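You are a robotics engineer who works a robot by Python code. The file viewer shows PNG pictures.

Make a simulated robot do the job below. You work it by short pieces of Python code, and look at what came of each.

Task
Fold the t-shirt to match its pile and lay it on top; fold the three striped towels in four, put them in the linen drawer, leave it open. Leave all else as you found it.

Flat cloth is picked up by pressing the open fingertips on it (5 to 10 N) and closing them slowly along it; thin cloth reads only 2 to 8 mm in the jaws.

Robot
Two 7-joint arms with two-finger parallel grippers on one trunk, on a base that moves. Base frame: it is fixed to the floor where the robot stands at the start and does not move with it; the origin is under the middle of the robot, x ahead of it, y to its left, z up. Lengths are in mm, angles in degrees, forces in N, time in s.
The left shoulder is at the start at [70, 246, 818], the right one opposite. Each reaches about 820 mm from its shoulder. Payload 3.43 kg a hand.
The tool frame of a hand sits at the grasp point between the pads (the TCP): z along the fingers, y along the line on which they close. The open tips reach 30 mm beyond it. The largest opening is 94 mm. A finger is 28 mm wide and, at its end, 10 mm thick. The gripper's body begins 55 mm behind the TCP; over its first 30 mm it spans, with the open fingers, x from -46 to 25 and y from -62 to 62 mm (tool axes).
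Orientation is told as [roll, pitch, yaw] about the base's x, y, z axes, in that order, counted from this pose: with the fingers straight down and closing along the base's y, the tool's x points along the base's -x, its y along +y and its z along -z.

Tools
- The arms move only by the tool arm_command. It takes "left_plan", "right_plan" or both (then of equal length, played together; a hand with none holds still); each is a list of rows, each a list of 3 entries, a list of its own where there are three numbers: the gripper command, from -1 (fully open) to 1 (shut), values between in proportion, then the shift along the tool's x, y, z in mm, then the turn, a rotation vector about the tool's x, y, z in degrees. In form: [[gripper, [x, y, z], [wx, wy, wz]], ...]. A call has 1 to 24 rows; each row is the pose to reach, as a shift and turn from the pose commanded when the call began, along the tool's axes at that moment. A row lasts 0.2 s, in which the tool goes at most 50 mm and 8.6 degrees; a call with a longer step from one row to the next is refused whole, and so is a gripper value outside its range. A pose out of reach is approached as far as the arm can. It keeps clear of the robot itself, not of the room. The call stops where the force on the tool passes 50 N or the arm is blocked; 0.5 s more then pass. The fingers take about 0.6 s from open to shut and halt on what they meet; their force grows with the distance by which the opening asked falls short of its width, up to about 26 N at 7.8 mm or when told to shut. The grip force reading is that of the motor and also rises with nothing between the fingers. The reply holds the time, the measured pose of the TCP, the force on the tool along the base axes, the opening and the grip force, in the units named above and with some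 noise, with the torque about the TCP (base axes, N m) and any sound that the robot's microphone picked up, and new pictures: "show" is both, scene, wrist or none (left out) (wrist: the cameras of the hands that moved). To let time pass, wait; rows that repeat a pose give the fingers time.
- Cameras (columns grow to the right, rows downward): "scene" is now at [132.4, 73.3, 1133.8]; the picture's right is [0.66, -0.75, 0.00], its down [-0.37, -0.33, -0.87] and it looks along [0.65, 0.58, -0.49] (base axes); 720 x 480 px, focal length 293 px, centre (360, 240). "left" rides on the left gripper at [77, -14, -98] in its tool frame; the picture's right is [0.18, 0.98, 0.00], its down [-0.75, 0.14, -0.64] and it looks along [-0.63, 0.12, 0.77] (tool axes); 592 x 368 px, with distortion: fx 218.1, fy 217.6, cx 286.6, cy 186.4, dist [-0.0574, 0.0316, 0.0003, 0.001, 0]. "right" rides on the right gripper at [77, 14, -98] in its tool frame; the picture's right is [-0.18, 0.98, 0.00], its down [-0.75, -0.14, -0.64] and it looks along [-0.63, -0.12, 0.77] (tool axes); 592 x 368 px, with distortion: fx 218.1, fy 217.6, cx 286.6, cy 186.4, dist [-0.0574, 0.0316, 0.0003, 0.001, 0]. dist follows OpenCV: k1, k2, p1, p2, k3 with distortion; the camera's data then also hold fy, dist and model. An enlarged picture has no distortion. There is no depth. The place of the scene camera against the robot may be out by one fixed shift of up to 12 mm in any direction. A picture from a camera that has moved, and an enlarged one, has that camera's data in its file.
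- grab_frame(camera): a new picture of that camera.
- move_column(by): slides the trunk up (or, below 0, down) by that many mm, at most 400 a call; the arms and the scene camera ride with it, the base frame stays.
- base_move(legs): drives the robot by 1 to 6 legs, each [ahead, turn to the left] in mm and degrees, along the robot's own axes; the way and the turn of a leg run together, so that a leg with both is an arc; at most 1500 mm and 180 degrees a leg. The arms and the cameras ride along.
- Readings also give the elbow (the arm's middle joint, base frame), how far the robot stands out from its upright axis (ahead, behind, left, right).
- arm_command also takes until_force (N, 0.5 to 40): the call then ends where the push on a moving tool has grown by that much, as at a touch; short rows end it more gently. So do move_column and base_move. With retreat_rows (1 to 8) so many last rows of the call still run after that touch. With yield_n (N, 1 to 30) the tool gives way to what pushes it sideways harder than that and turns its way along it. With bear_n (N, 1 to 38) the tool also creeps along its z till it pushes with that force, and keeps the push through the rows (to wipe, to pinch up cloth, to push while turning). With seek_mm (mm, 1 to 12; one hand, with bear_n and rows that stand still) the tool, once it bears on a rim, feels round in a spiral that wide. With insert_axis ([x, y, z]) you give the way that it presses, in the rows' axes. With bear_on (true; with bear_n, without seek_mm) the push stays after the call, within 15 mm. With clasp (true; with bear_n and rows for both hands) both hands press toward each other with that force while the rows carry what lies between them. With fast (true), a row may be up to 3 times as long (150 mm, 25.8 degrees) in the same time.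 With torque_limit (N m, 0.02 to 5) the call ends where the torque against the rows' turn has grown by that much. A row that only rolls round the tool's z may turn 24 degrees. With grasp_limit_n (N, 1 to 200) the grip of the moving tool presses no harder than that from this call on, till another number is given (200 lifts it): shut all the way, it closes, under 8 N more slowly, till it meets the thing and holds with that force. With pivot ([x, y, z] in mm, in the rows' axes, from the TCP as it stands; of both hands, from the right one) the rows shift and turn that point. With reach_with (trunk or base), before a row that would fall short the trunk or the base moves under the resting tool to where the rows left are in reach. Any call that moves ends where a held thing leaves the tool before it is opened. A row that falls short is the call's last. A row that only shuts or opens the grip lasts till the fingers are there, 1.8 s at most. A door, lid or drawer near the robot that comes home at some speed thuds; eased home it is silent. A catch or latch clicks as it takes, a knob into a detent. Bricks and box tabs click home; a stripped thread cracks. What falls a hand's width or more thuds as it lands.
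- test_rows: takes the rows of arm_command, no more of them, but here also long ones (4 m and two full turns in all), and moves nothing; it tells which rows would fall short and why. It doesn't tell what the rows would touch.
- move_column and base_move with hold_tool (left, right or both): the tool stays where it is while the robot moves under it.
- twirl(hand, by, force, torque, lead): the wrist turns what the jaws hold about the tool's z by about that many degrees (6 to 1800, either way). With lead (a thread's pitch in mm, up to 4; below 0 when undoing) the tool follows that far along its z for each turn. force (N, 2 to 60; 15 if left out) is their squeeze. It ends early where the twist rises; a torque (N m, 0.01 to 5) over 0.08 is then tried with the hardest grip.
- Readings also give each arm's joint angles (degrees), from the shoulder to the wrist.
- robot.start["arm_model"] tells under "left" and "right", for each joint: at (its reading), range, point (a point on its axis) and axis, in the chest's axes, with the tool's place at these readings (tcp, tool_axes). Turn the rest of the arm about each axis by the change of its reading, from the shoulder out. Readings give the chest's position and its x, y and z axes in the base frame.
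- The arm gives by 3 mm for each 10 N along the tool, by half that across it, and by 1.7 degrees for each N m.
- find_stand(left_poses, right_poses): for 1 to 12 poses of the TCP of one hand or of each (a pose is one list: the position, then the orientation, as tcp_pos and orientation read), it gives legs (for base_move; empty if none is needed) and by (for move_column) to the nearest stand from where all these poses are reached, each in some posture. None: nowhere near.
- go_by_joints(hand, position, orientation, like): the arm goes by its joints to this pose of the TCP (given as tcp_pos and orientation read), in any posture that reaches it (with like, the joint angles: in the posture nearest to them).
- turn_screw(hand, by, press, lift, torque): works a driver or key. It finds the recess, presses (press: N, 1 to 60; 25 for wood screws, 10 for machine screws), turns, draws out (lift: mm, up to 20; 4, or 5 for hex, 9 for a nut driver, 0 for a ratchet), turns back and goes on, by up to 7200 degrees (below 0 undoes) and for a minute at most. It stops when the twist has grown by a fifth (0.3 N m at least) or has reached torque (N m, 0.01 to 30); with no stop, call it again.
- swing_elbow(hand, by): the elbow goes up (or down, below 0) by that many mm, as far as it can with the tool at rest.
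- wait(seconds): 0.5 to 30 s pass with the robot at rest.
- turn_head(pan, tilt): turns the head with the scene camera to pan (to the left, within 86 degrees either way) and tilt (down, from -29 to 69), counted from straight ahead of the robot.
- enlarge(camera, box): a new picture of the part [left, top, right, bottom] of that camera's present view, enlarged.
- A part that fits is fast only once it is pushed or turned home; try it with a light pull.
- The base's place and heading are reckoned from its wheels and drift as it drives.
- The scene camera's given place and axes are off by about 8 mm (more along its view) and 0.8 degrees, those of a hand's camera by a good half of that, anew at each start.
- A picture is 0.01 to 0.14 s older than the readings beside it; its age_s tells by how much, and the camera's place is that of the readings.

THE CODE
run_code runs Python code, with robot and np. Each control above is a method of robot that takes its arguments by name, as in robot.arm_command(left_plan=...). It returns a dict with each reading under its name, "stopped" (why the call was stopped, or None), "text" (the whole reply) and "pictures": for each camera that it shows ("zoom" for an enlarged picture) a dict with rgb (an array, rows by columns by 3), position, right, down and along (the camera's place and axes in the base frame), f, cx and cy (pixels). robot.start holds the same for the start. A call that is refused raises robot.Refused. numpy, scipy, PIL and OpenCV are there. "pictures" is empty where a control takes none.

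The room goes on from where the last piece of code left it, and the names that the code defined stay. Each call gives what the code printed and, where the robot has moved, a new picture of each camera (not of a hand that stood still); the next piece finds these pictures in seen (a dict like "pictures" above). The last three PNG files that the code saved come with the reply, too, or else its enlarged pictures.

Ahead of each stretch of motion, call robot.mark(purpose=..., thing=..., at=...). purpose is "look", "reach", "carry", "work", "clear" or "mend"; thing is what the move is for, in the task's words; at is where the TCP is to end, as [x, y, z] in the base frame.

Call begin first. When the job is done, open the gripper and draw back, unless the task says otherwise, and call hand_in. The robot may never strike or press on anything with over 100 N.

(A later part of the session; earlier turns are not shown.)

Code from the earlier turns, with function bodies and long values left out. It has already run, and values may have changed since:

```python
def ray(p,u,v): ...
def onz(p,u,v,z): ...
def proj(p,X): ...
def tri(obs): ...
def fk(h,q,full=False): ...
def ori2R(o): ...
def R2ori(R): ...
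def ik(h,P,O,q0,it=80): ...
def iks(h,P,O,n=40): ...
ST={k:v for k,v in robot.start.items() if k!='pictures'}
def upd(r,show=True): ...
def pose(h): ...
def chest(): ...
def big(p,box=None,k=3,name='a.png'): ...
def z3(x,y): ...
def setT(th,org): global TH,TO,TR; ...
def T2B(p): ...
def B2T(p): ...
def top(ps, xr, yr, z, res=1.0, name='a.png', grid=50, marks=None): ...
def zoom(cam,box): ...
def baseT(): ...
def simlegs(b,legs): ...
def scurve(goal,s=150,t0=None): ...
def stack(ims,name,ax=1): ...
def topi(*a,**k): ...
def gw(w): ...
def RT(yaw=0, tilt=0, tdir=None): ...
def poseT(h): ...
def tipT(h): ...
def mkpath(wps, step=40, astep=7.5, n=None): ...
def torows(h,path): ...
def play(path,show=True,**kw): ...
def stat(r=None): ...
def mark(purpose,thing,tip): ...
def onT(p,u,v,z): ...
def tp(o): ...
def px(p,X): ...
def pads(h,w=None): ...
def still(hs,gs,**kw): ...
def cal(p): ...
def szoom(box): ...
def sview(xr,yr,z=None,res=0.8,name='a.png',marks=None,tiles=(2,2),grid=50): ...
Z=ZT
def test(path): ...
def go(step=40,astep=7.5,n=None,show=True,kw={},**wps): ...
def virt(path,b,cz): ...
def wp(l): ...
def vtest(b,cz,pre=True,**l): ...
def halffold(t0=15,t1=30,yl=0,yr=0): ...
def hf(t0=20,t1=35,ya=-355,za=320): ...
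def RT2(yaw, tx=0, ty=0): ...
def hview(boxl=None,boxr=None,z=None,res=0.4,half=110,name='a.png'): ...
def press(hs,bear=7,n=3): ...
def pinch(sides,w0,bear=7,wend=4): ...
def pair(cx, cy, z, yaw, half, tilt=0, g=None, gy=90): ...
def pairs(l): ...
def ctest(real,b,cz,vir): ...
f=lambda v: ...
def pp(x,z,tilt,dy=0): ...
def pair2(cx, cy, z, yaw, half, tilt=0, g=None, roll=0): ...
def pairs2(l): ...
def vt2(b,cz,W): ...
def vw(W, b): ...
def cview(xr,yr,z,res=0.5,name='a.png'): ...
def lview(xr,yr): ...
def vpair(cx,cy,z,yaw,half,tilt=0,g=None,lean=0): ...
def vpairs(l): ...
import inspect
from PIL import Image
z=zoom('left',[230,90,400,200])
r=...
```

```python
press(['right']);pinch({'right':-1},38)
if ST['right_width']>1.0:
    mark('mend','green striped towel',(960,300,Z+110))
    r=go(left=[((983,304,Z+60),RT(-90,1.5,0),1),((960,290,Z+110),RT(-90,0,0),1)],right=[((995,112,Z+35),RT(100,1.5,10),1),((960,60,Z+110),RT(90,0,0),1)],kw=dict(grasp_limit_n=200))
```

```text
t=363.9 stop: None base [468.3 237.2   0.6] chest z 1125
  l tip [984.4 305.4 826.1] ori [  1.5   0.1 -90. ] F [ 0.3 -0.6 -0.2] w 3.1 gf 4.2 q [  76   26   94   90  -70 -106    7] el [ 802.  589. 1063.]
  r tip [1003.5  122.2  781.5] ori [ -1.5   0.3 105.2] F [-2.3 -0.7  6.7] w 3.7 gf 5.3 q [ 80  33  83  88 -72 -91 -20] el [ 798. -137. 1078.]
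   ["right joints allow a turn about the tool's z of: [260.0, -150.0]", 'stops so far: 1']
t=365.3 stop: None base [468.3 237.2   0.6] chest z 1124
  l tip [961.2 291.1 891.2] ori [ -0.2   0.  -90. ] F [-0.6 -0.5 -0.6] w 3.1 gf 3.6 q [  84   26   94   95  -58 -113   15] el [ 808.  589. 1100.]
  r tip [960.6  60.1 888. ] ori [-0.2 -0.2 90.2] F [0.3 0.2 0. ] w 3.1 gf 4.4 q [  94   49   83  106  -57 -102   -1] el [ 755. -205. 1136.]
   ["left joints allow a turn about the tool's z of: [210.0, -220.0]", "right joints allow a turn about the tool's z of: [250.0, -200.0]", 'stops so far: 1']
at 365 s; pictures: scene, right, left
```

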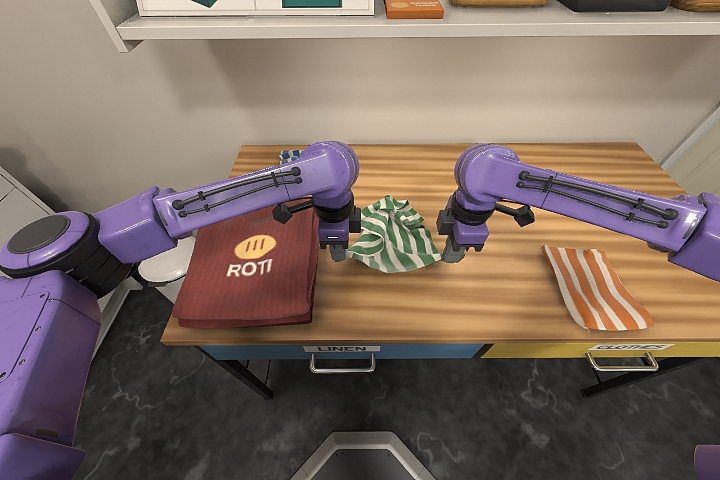

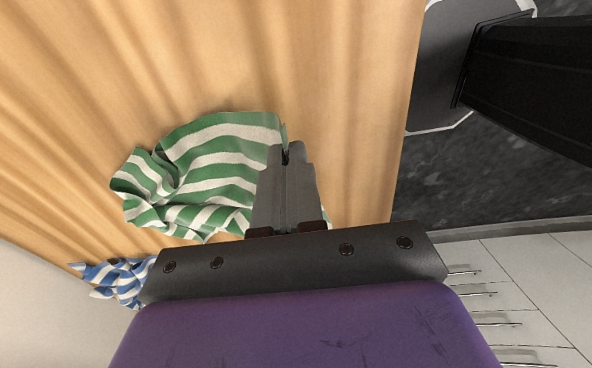

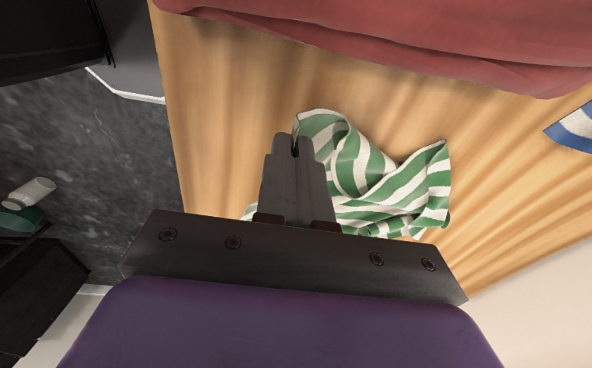

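```python
mark('work','green striped towel: hang and spread it',[785,270,Z+410])
r=go(**pairs2([(905,165,Z+250,0,116,0),(835,152,Z+385,0,117,4),(785,145,Z+410,0,118,5)]),step=32,show=False)
r=go(**pairs2([(785,145,Z+410,0,133,5)]),step=6,kw=dict(until_force=3))
zs=szoom([250,60,600,400]);Image.fromarray(zs['rgb']).save('a.png')
```

```text
t=370.1 stop: stopped in row 3 (right hand): the force on the tool changed by as much as was asked; the commanded pose now lies on the row's line, as far along as the tool got base [468.3 237.2   0.6] chest z 1125
  l tip [ 785.   274.6 1191.3] ori [  5.1  -0.5 -90.1] F [-0.3 -1.6  0.4] w 3.1 gf 3.4 q [ 133   28   99  107   -3 -129   43] el [ 732.  596. 1312.]
  r tip [ 784.7   15.5 1190.8] ori [-4.7  0.  90.2] F [-0.3  1.  -0.3] w 3.1 gf 4.1 q [ 150   63   80  120   10 -144   31] el [ 627. -250. 1261.]
   ["left joints allow a turn about the tool's z of: [250.0, -160.0]", "right joints allow a turn about the tool's z of: [150.0, -220.0]", 'stops so far: 1', "stopped in row 3 (right hand): the force on the tool changed by as much as was asked; the commanded pose now lies on the row's line, as far along as the tool got"]
at 370 s; pictures: scene, right, left, a.png
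```

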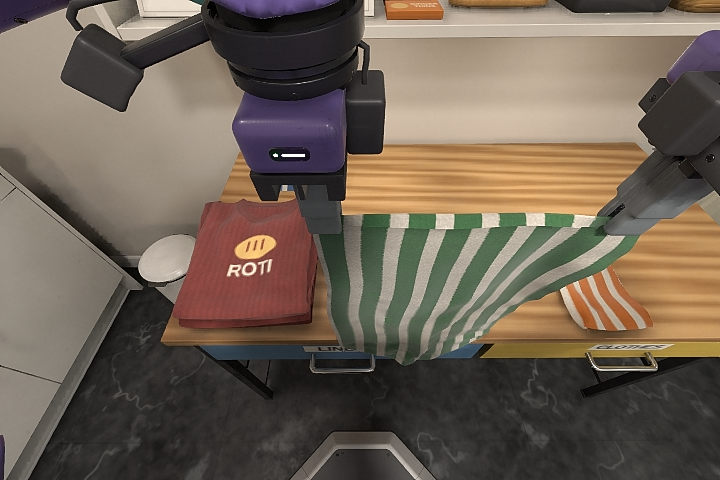

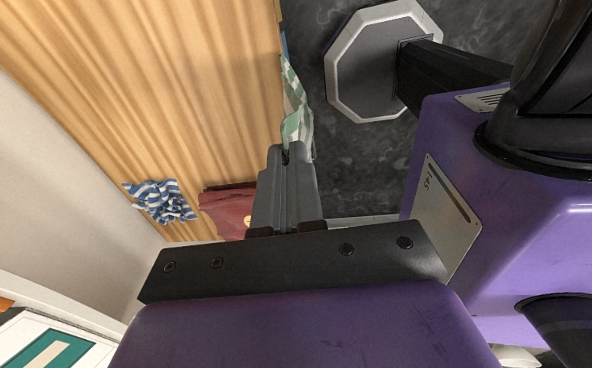

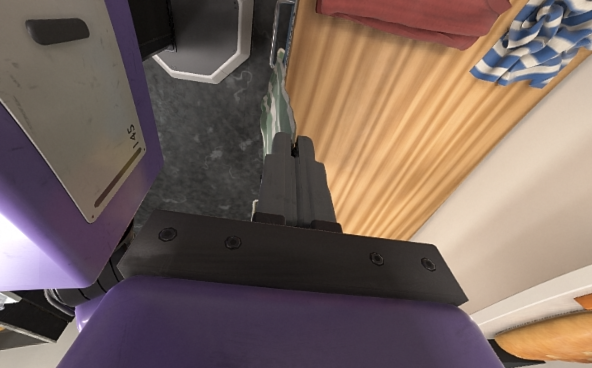

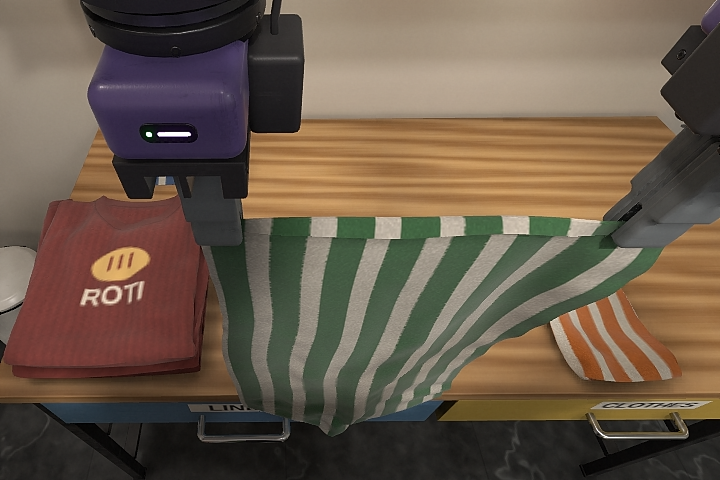

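```python
zs=szoom([320,290,500,385]);Image.fromarray(zs['rgb']).save('a.png')
za=zoom('left',[220,20,360,170]);zb=zoom('right',[230,20,370,170])
Image.fromarray(za['rgb']).save('b.png');Image.fromarray(zb['rgb']).save('c.png')
```

```text
at 373 s; pictures: a.png, b.png, c.png
```

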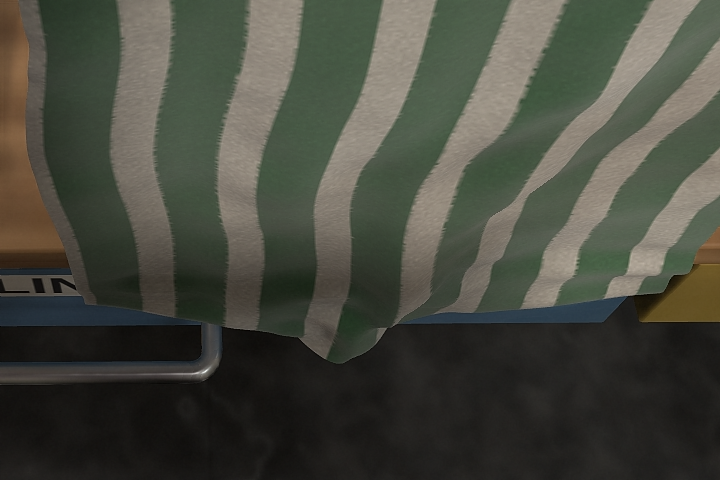

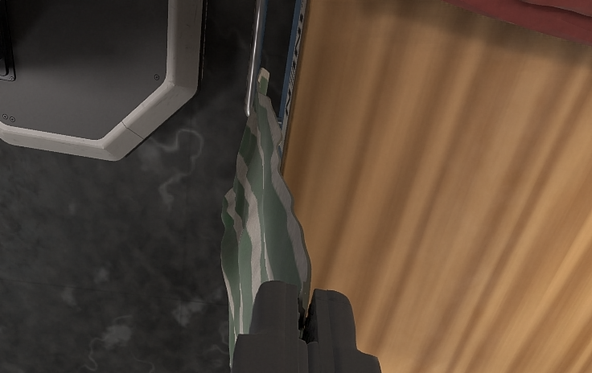

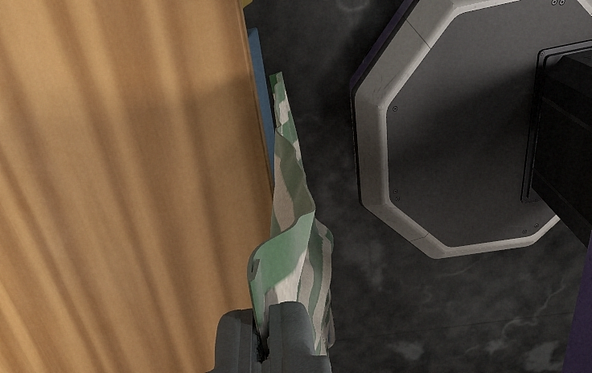

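```python
mark('work','green striped towel: draw it flat over the table edge',[1110,280,Z+196])
H=128;cy=152
r=go(**pairs2([(783,cy,Z+340,0,H,0),(785,cy,Z+270,0,H,-5),(795,cy,Z+190,0,H,-8),(830,cy,Z+115,0,H,-2),(900,cy,Z+95,0,H,10),(1010,cy,Z+125,0,H,20),(1110,cy,Z+196,0,H,26)]),step=26)
lview((790,1150),(-50,370))
```

```text
t=378.5 stop: None base [468.3 237.2   0.6] chest z 1125
  l tip [1109.1  281.9  976.2] ori [ 25.8   0.4 -89.9] F [ 0.5 -1.9 -0.9] w 3.1 gf 3.7 q [  91   19   96   79  -81 -101    1] el [ 821.  552. 1135.]
  r tip [1110.7   23.6  978.3] ori [-25.9  -0.2  90.1] F [-1.3  0.5  0.5] w 3.1 gf 4.0 q [103  46  81  92 -75 -86 -17] el [ 759. -195. 1170.]
   ["left joints allow a turn about the tool's z of: [170.0, -170.0]", "right joints allow a turn about the tool's z of: [190.0, -150.0]", 'stops so far: 1']
at 379 s; pictures: scene, right, left, a.png
```

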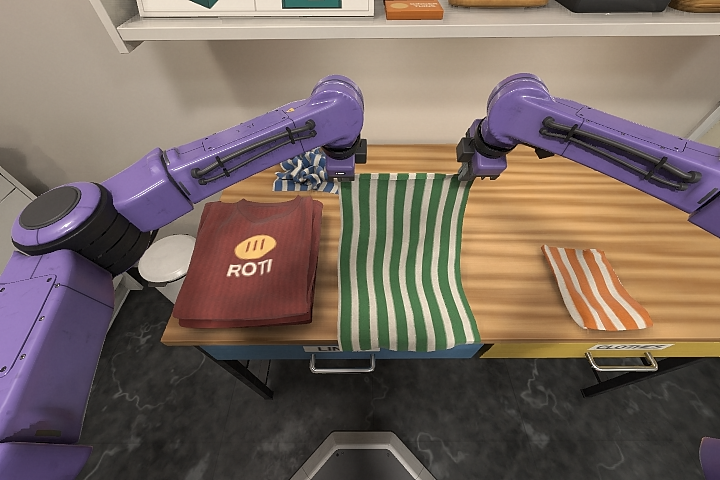

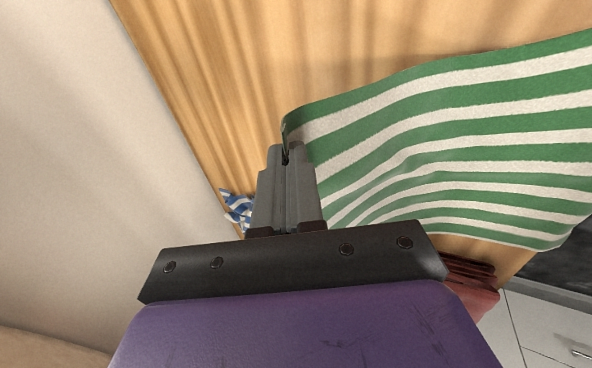

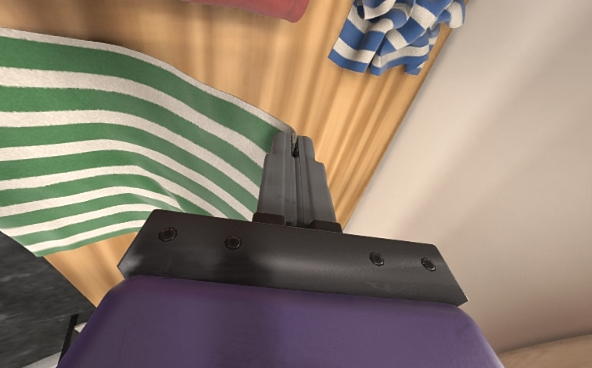

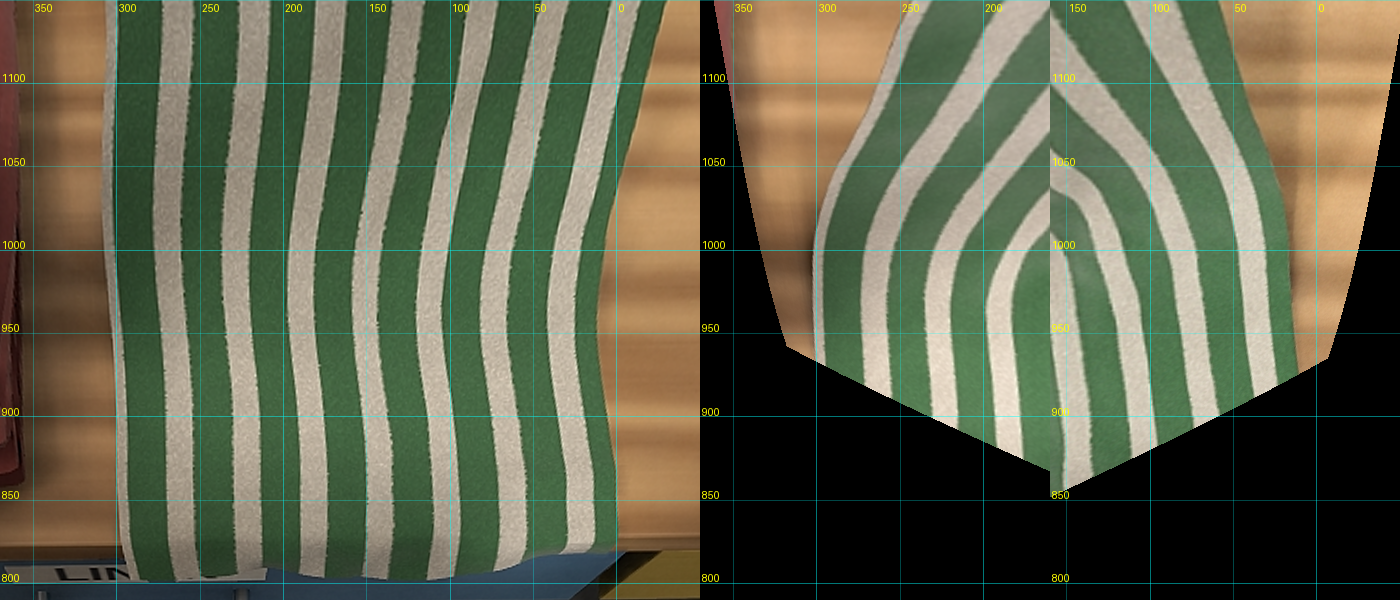

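```python
mark('work','green striped towel: draw it flat over the table edge',[1180,280,Z+196])
r=go(**pairs2([(1182,cy,Z+196,0,H,30)]),step=22)
lview((790,1150),(-50,370))
```

```text
t=380.4 stop: None base [468.3 237.2   0.6] chest z 1126
  l tip [1182.2  280.3  977.1] ori [ 30.    0.2 -89.9] F [ 0.8 -2.8 -0.6] w 3.1 gf 4.1 q [ 91  10  97  58 -89 -91 -14] el [ 828.  507. 1133.]
  r tip [1181.6   23.4  976.8] ori [-29.9   0.1  89.8] F [-0.4 -0.5  1.2] w 3.1 gf 3.4 q [ 99  37  83  75 -80 -80 -26] el [ 790. -157. 1161.]
   ["left joints allow a turn about the tool's z of: [150.0, -180.0]", "right joints allow a turn about the tool's z of: [200.0, -140.0]", 'stops so far: 1']
at 381 s; pictures: scene, right, left, a.png
```

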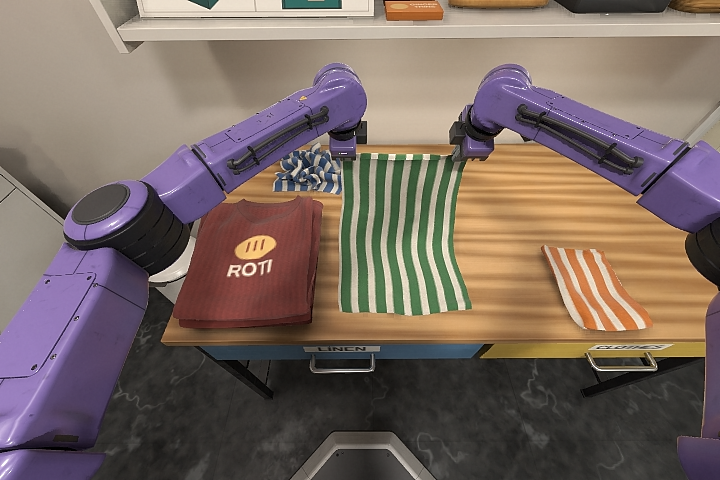

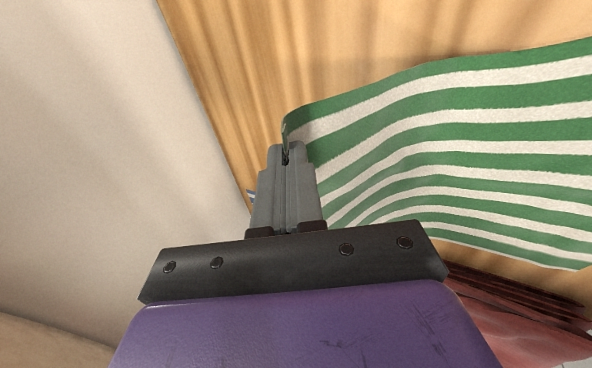

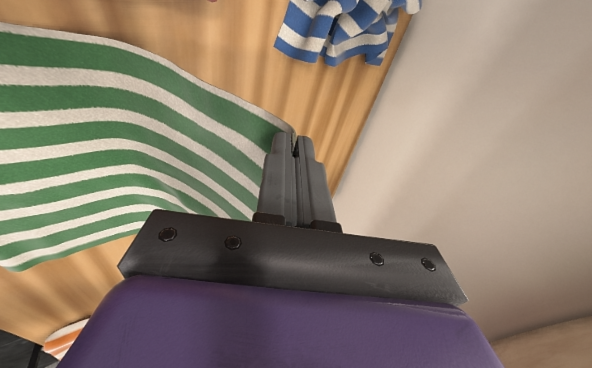

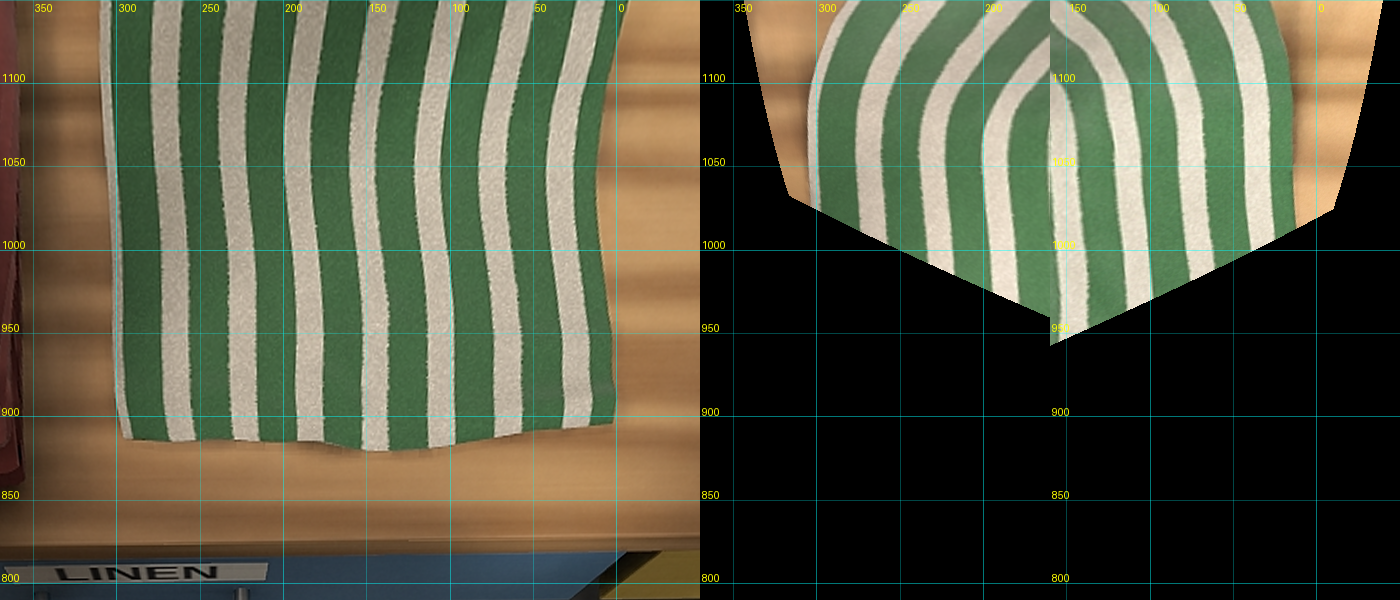

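```python
mark('work','green striped towel: fold in half',[913,277,Z+18])
r=go(**pairs2([(1105,151,Z+184,0.5,H,30),(1030,150,Z+118,1,H,33),(960,149,Z+54,1.5,H,35),(921,148.5,Z+22,1.7,H,35)]),step=22)
cview((830,1170),(-50,370),Z+4,0.45,'b.png');hview(z=Z+3,half=90,res=0.33)
```

```text
t=384.5 stop: None base [468.3 237.2   0.6] chest z 1125
  l tip [917.1 276.9 802.8] ori [ 34.8  -0.3 -88.5] F [ 0.8 -2.3 -0.8] w 3.1 gf 3.6 q [  76   29   76  121 -114 -102   44] el [ 794.  602. 1055.]
  r tip [925.9  20.4 802.6] ori [-35.1   0.2  91.6] F [-0.3 -0.4  1.6] w 3.1 gf 4.6 q [  85   70   65  135 -130  -74   14] el [ 669. -268. 1102.]
   ["left joints allow a turn about the tool's z of: [230.0, -190.0]", "right joints allow a turn about the tool's z of: [160.0, -270.0]", 'stops so far: 1']
at 384 s; pictures: scene, right, left, b.png, a.png
```

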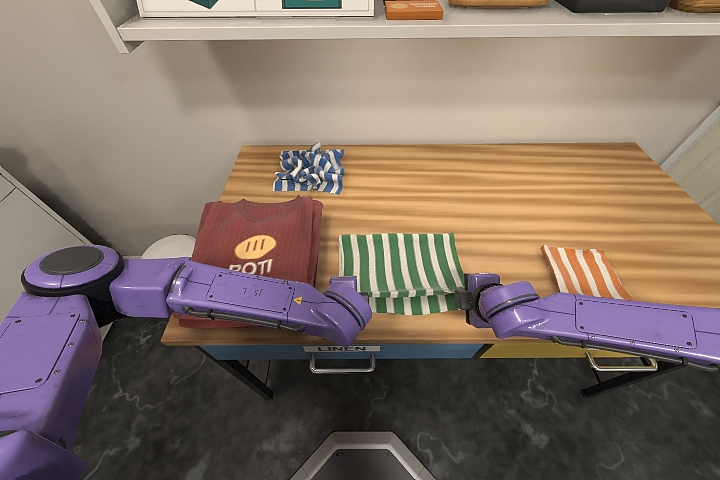

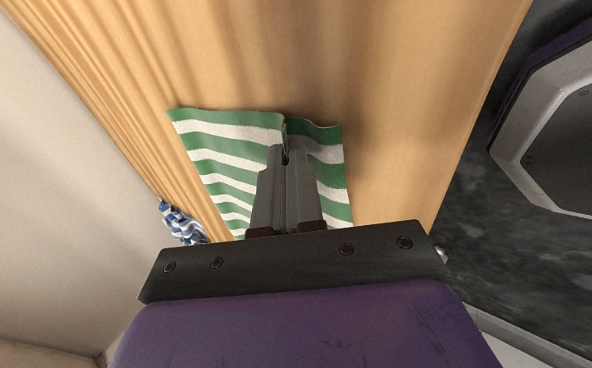

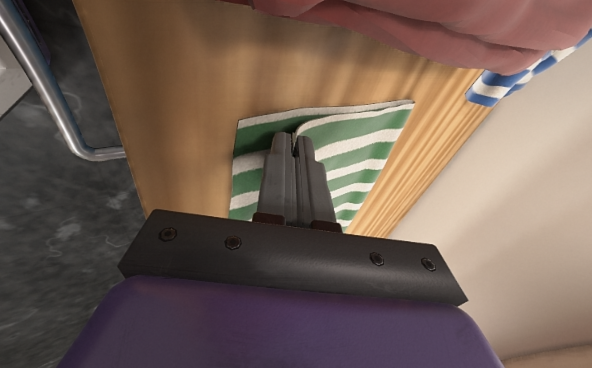

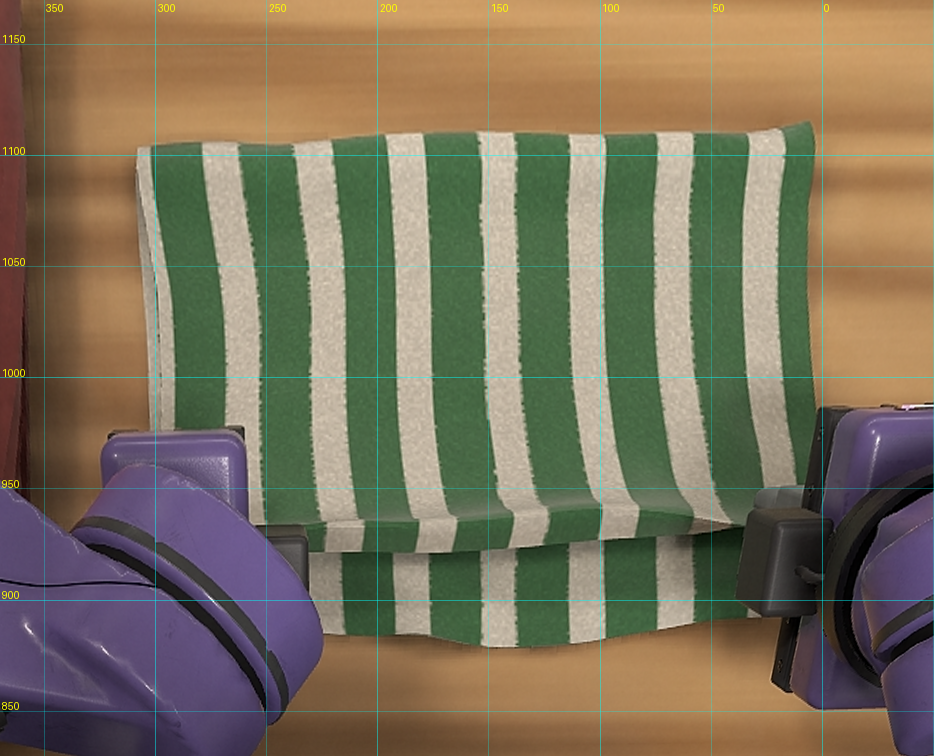

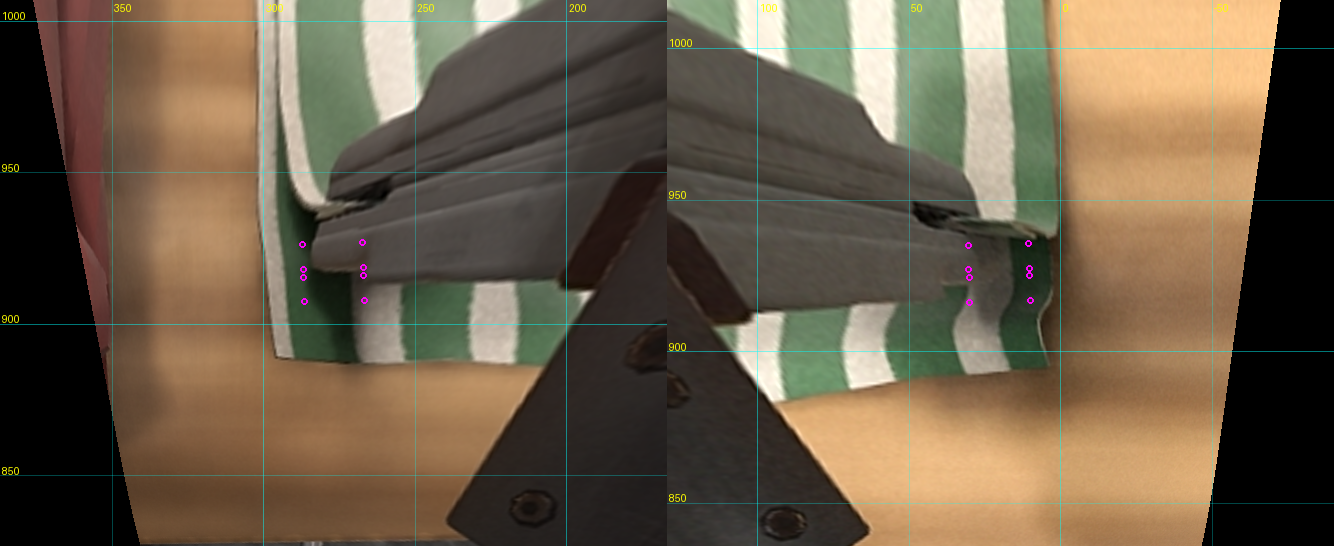

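```python
r=go(**pairs2([(909,150,Z+18,1.7,H,32)]),show=False)
mark('clear','green striped towel',[880,280,Z+85])
r=still(['left','right'],[gw(22)])
r=go(**pairs2([(903,150,Z+17,1.7,H,22),(864,149,Z+16,1.7,H,2),(880,145,Z+85,4,H,0)]),step=18,astep=7)
cview((830,1170),(-50,370),Z+4,0.45,'b.png');za=zoom('left',[200,40,440,210]);zb=zoom('right',[150,40,390,210])
stack([za['rgb'],zb['rgb']],'a.png')
```

```text
t=388.2 stop: None base [468.3 237.2   0.6] chest z 1124
  l tip [870.7 273.  865.7] ori [  0.    0.  -86.1] F [-0.1 -0.3 -0.5] w 22.0 gf 0.1 q [  86   29   87  113  -62 -105   31] el [ 803.  602. 1106.]
  r tip [889.1  16.7 866.2] ori [-0.2 -0.4 93.9] F [ 0.2 -0.1 -0.2] w 22.0 gf 0.1 q [101  64  71 124 -62 -95  -6] el [ 696. -254. 1144.]
   ["left joints allow a turn about the tool's z of: [230.0, -210.0]", "right joints allow a turn about the tool's z of: [270.0, -170.0]", 'stops so far: 1']
at 388 s; pictures: scene, right, left, b.png, a.png
```

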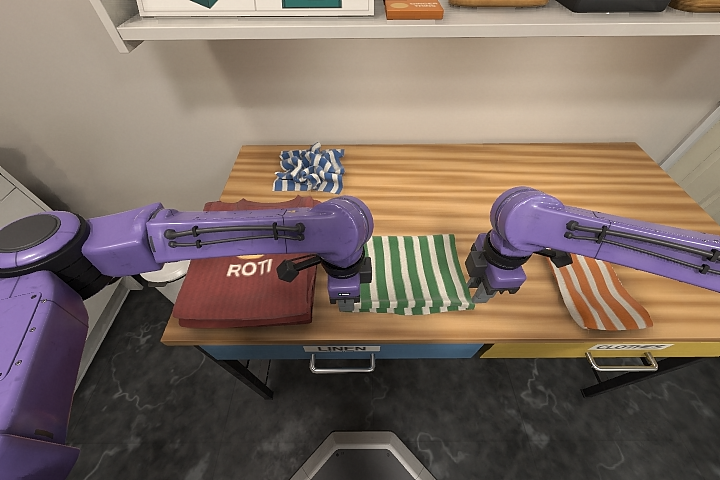

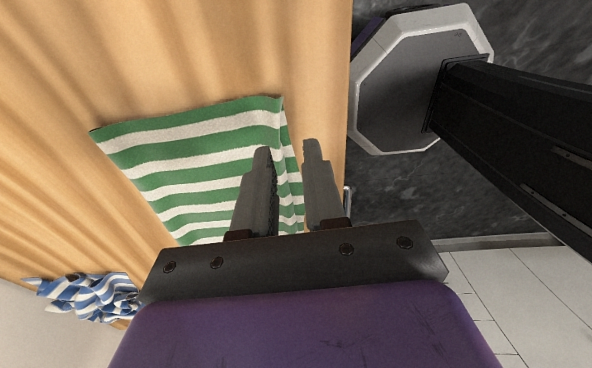

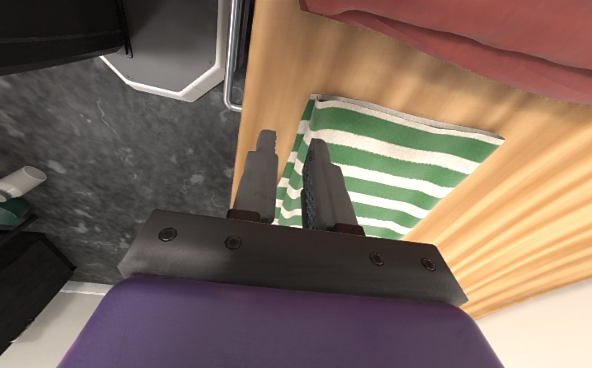

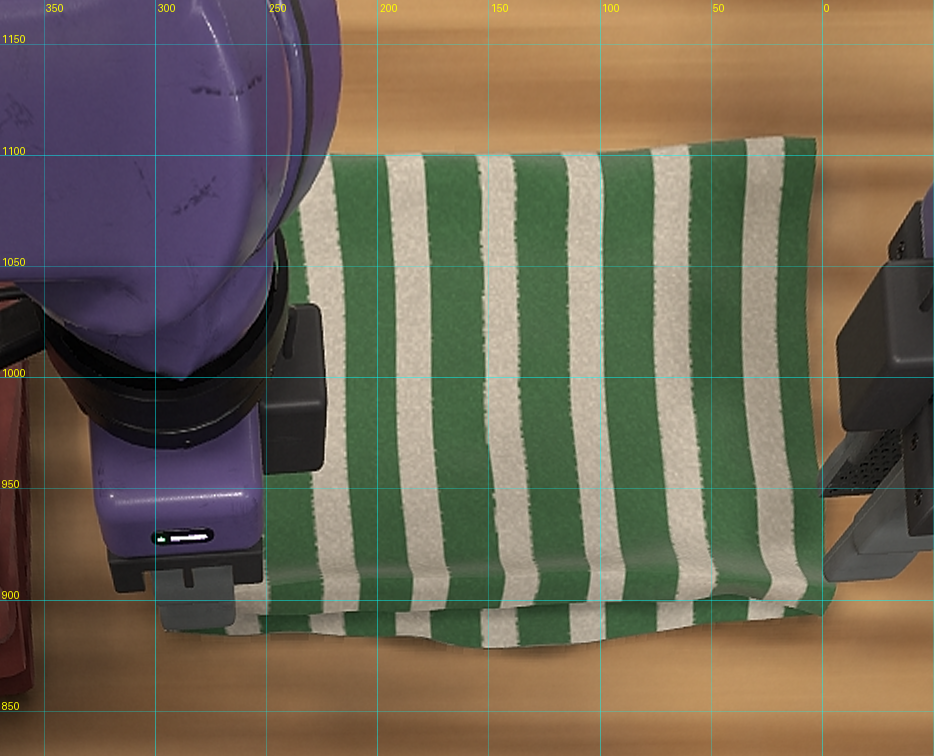

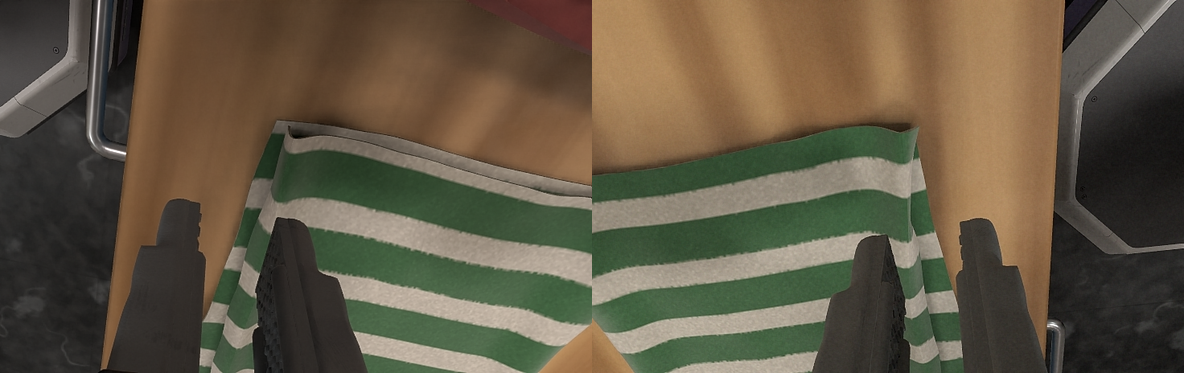

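```python
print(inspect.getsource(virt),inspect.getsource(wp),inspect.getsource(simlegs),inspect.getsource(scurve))
def flipW(near,xs,pts,yaws,g=None):
    # pts: (y,z,tilt toward +y)
    far='left' if near=='right' else 'right'
    W={near:[],far:[]}
    for (y,z,t) in pts:
        W[near].append(((xs[0],y,z),RT(yaws[0],t,90),g));W[far].append(((xs[1],y,z),RT(yaws[1],t,90),g))
    return W
pts=[(18,Z+40,2),(18,Z+2,2),(60,Z+70,0),(150,Z+120,-5),(230,Z+80,-8),(280,Z+18,-8),(312,Z+16,0),(312,Z+90,0)]
for near,yaws in(('left',(0,180)),('right',(0,-180))):
    W=flipW(near,(922,1076),pts,yaws)
    for b in[(468,237,0),(540,237,0),(600,237,0),(468,237,-12),(540,222,-12),(600,210,-12),(540,237,-20),(600,237,-20),(560,150,0),(620,150,0),(600,150,10)]:
        print(near,b,vt2(b,1125,W)[:230])
```

```text
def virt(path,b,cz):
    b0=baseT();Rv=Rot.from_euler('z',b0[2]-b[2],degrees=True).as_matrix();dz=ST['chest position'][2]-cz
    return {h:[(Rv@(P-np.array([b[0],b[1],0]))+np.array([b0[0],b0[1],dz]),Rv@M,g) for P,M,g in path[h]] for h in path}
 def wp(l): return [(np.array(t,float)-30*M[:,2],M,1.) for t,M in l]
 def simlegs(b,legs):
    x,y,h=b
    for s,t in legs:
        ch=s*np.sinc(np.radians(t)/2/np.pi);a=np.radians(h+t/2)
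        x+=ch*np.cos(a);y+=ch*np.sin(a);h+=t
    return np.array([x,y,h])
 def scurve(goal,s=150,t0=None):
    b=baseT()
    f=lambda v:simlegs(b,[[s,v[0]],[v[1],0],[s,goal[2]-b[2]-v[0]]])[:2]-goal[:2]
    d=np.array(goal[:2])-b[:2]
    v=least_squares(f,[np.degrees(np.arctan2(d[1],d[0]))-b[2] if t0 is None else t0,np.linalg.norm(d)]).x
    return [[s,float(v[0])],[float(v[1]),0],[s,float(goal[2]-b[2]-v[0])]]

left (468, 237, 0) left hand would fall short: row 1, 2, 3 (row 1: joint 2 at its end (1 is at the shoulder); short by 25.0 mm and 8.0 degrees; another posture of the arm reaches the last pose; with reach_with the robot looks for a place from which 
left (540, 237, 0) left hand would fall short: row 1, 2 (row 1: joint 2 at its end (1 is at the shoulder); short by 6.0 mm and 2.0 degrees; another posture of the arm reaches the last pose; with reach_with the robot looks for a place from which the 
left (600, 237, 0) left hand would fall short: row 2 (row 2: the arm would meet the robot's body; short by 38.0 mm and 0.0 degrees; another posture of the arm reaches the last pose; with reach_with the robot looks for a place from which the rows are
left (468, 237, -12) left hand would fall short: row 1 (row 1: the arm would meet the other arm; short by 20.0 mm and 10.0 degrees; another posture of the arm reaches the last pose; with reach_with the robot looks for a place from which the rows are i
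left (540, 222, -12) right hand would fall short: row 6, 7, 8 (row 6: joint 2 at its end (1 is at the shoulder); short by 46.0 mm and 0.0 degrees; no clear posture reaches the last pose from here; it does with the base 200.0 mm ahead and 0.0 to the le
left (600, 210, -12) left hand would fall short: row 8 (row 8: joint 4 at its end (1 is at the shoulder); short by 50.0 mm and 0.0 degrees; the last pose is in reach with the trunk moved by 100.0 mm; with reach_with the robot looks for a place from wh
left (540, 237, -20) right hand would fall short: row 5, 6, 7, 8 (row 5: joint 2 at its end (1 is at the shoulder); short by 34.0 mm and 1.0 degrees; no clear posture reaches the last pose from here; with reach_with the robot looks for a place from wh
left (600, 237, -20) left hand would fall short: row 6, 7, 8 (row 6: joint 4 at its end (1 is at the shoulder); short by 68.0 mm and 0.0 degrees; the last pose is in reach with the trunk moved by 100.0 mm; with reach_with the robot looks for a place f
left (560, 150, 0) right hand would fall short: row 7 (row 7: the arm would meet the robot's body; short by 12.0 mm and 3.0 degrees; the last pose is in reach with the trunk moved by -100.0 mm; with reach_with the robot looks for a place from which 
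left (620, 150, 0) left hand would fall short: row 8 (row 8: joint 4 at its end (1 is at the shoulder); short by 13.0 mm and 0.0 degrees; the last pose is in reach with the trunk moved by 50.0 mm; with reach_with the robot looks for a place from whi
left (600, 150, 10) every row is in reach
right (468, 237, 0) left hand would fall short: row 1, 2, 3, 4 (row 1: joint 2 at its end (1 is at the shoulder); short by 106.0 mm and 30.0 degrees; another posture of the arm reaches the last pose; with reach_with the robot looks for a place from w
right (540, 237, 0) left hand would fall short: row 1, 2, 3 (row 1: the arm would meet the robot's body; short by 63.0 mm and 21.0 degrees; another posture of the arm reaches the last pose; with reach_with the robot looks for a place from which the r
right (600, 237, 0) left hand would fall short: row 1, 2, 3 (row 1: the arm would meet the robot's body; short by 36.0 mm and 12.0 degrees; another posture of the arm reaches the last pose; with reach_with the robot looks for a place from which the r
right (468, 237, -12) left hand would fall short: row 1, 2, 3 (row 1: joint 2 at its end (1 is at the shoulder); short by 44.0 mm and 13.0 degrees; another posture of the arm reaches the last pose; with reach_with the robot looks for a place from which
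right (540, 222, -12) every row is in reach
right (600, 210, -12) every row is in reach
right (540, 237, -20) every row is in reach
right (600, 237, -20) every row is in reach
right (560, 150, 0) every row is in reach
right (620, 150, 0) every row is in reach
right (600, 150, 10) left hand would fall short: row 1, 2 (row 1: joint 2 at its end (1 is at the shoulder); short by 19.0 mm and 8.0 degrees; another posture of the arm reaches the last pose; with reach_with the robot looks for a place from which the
at 388 s; pictures: scene
```

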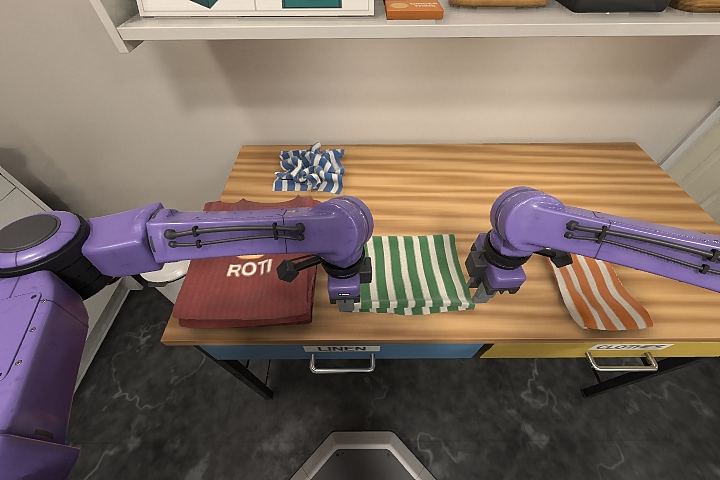

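```python
mark('reach','green striped towel: corners of its right side',[1076,18,Z+35])
r=upd(robot.base_move(legs=[[80,-16]]),False);stat(r)
W=dict(left=[((1030,130,Z+90),RT(-135,0,0),gw(32)),((1075,55,Z+70),RT(-172,1,90),gw(40)),((1076,18,Z+35),RT(-180,2,90),gw(40))],
       right=[((890,-70,Z+85),RT(42,0,0),gw(32)),((915,-15,Z+65),RT(6,1,90),gw(40)),((922,16,Z+35),RT(0,2,90),gw(40))])
r=go(**W,step=30)
hview(z=Z+3,half=90,res=0.33)
```

```text
t=389.9 stop: None base [551.4 229.  -15.2] chest z 1124
  l tip [943.9 152.1 865.3] ori [   0.     0.1 -101.9] F [-0.5 -0.9  0.6] w 22.0 gf 0.1 q [  86   29   87  113  -62 -105   31] el [ 968.  487. 1106.]
  r tip [891.9 -99.6 865. ] ori [-0.1 -0.4 78.1] F [-0.3  0.2 -0.3] w 22.0 gf 0.1 q [101  64  71 124 -62 -95  -6] el [ 632. -306. 1144.]
   ['stops so far: 1']
t=392.9 stop: None base [551.4 229.1 -15.2] chest z 1125
  l tip [1074.8   18.8  816.2] ori [ -2.   -0.2 180. ] F [-0.9  0.5  1.4] w 40.0 gf 0.1 q [  75   -7   99   47  -74 -109  -76] el [ 928.  312. 1057.]
  r tip [921.2  17.  816.7] ori [ 2.1 -0.2  0. ] F [0.2 0.1 0.3] w 40.0 gf 0.0 q [101  39  64 116 -67 -79  82] el [ 739. -246. 1157.]
   ["left joints allow a turn about the tool's z of: [90.0, -250.0]", "right joints allow a turn about the tool's z of: [160.0, -260.0]", 'stops so far: 1']
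at 393 s; pictures: scene, right, left, a.png
```

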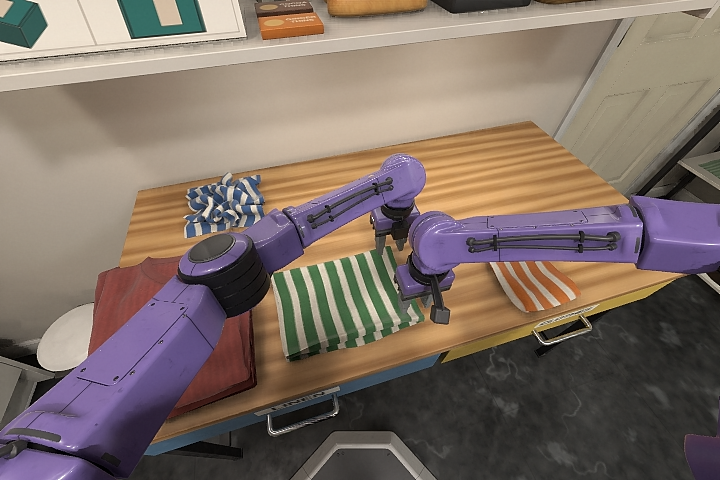

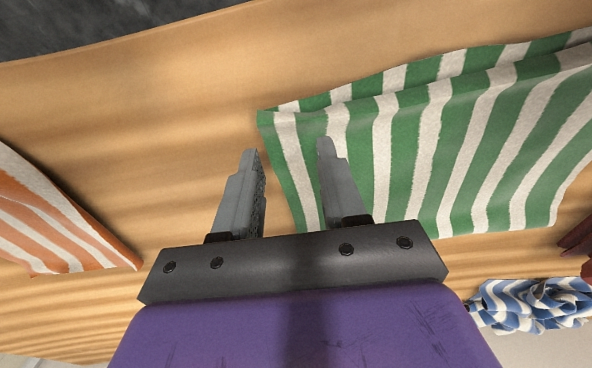

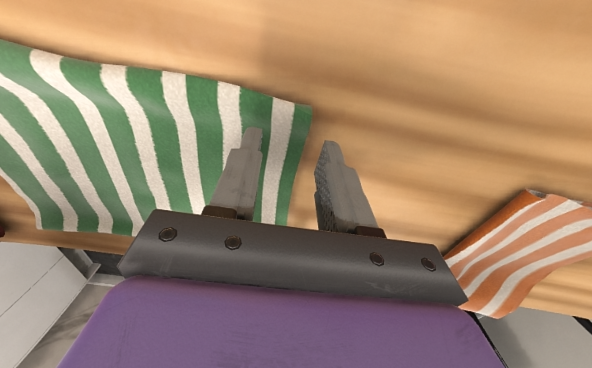

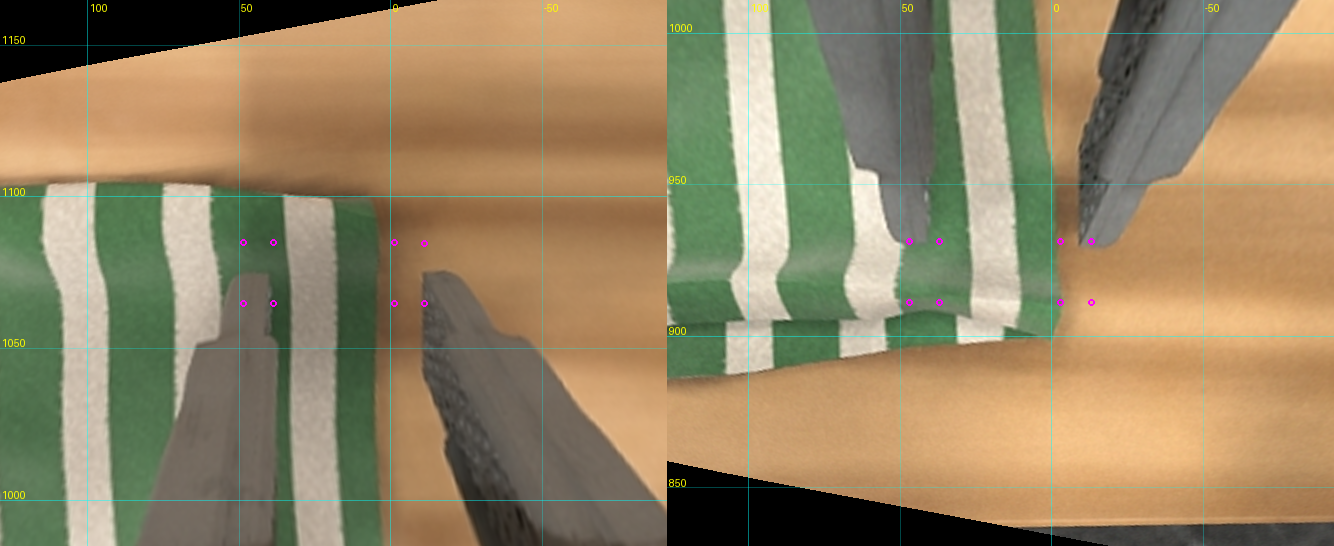

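```python
mark('work','green striped towel: pinch its right side',[1076,19,Z])
r=go(left=[((1077,19.5,Z+4),RT(-180,2,90),gw(42))],right=[((930,14,Z+4),RT(0,2,90),gw(42))],step=14,show=False)
r=press(['left','right']);stat(r)
r=pinch(dict(left=-1,right=1),42,wend=5)
za=zoom('left',[200,70,400,200]);zb=zoom('right',[190,70,390,200])
stack([za['rgb'],zb['rgb']],'a.png')
```

```text
t=395.4 stop: None base [551.4 229.  -15.2] chest z 1125
  l tip [1077.6   19.1  781.2] ori [ -1.9   0.5 180. ] F [ 1.3 -1.3  5.6] w 43.1 gf 0.0 q [  72   -9   99   43  -79 -104  -80] el [ 920.  306. 1042.]
  r tip [930.2  13.5 781.4] ori [ 2.1 -0.2 -0.1] F [-0.2 -0.6  7.2] w 42.8 gf 0.0 q [ 96  37  63 112 -72 -76  80] el [ 748. -241. 1137.]
   ["left joints allow a turn about the tool's z of: [90.0, -260.0]", "right joints allow a turn about the tool's z of: [170.0, -260.0]", 'stops so far: 1']
t=397.3 stop: None base [551.3 229.  -15.2] chest z 1125
  l tip [1075.9   36.5  782. ] ori [ -1.9   0.1 179.8] F [-2.5 -2.8  7.4] w 6.5 gf 7.3 q [  72   -4   98   51  -77 -105  -78] el [ 932.  330. 1039.]
  r tip [930.4  32.2 782.5] ori [ 1.9 -0.2  0. ] F [ 2.3 -0.9  6.8] w 3.4 gf 26.1 q [ 96  34  63 111 -72 -76  83] el [ 760. -229. 1140.]
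   ["left joints allow a turn about the tool's z of: [90.0, -270.0]", "right joints allow a turn about the tool's z of: [160.0, -260.0]", 'stops so far: 1']
at 397 s; pictures: scene, right, left, a.png
```

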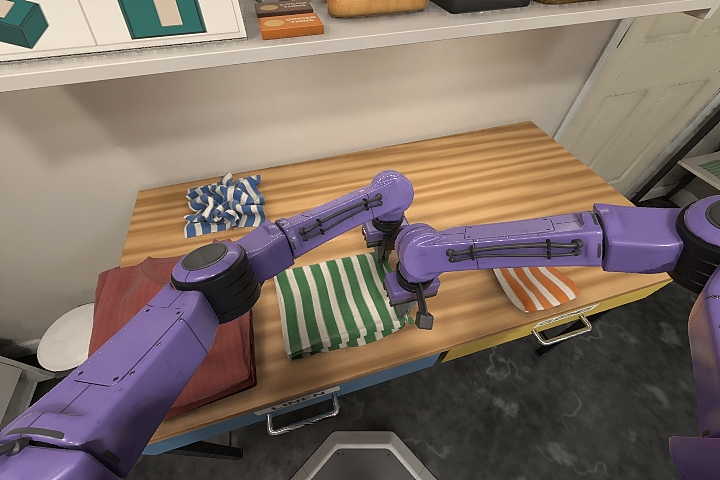

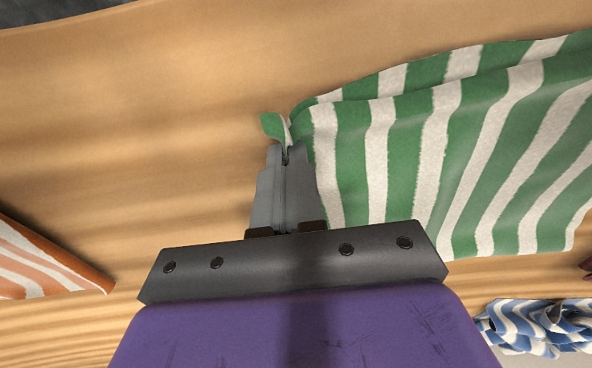

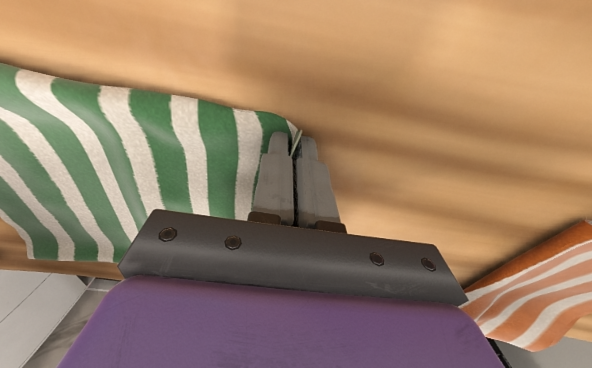

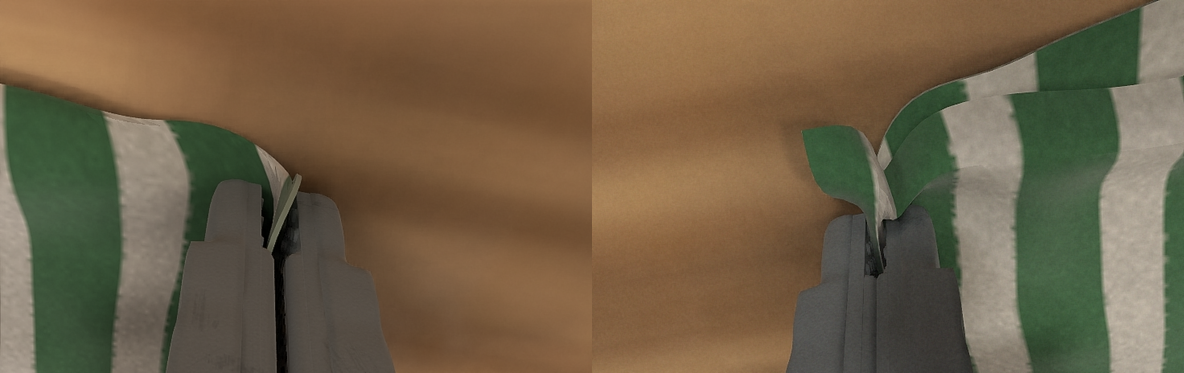

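```python
mark('work','green striped towel: fold in four',[1076,280,Z+18])
W=flipW('right',(929,1077),[(45,Z+35,0),(85,Z+85,-3),(150,Z+112,-6)],(0,-180),1)
r=go(**W,step=22)
za=zoom('left',[120,0,470,220]);zb=zoom('right',[120,0,470,220])
stack([za['rgb'],zb['rgb']],'a.png')
```

```text
t=399.6 stop: None base [551.3 229.  -15.2] chest z 1125
  l tip [1077.3  150.2  889.6] ori [   5.8    0.1 -179.9] F [-2.  -0.5  0.5] w 5.9 gf 5.7 q [  77   28  104   90  -64 -112  -68] el [ 964.  487. 1070.]
  r tip [929.6 149.8 890. ] ori [-5.7  0.2  0. ] F [ 1.4 -0.4 -0.3] w 2.8 gf 25.8 q [111  10  69 105 -48 -89 100] el [ 810. -121. 1219.]
   ["left joints allow a turn about the tool's z of: [110.0, -310.0]", "right joints allow a turn about the tool's z of: [110.0, -310.0]", 'stops so far: 1']
at 400 s; pictures: scene, right, left, a.png
```

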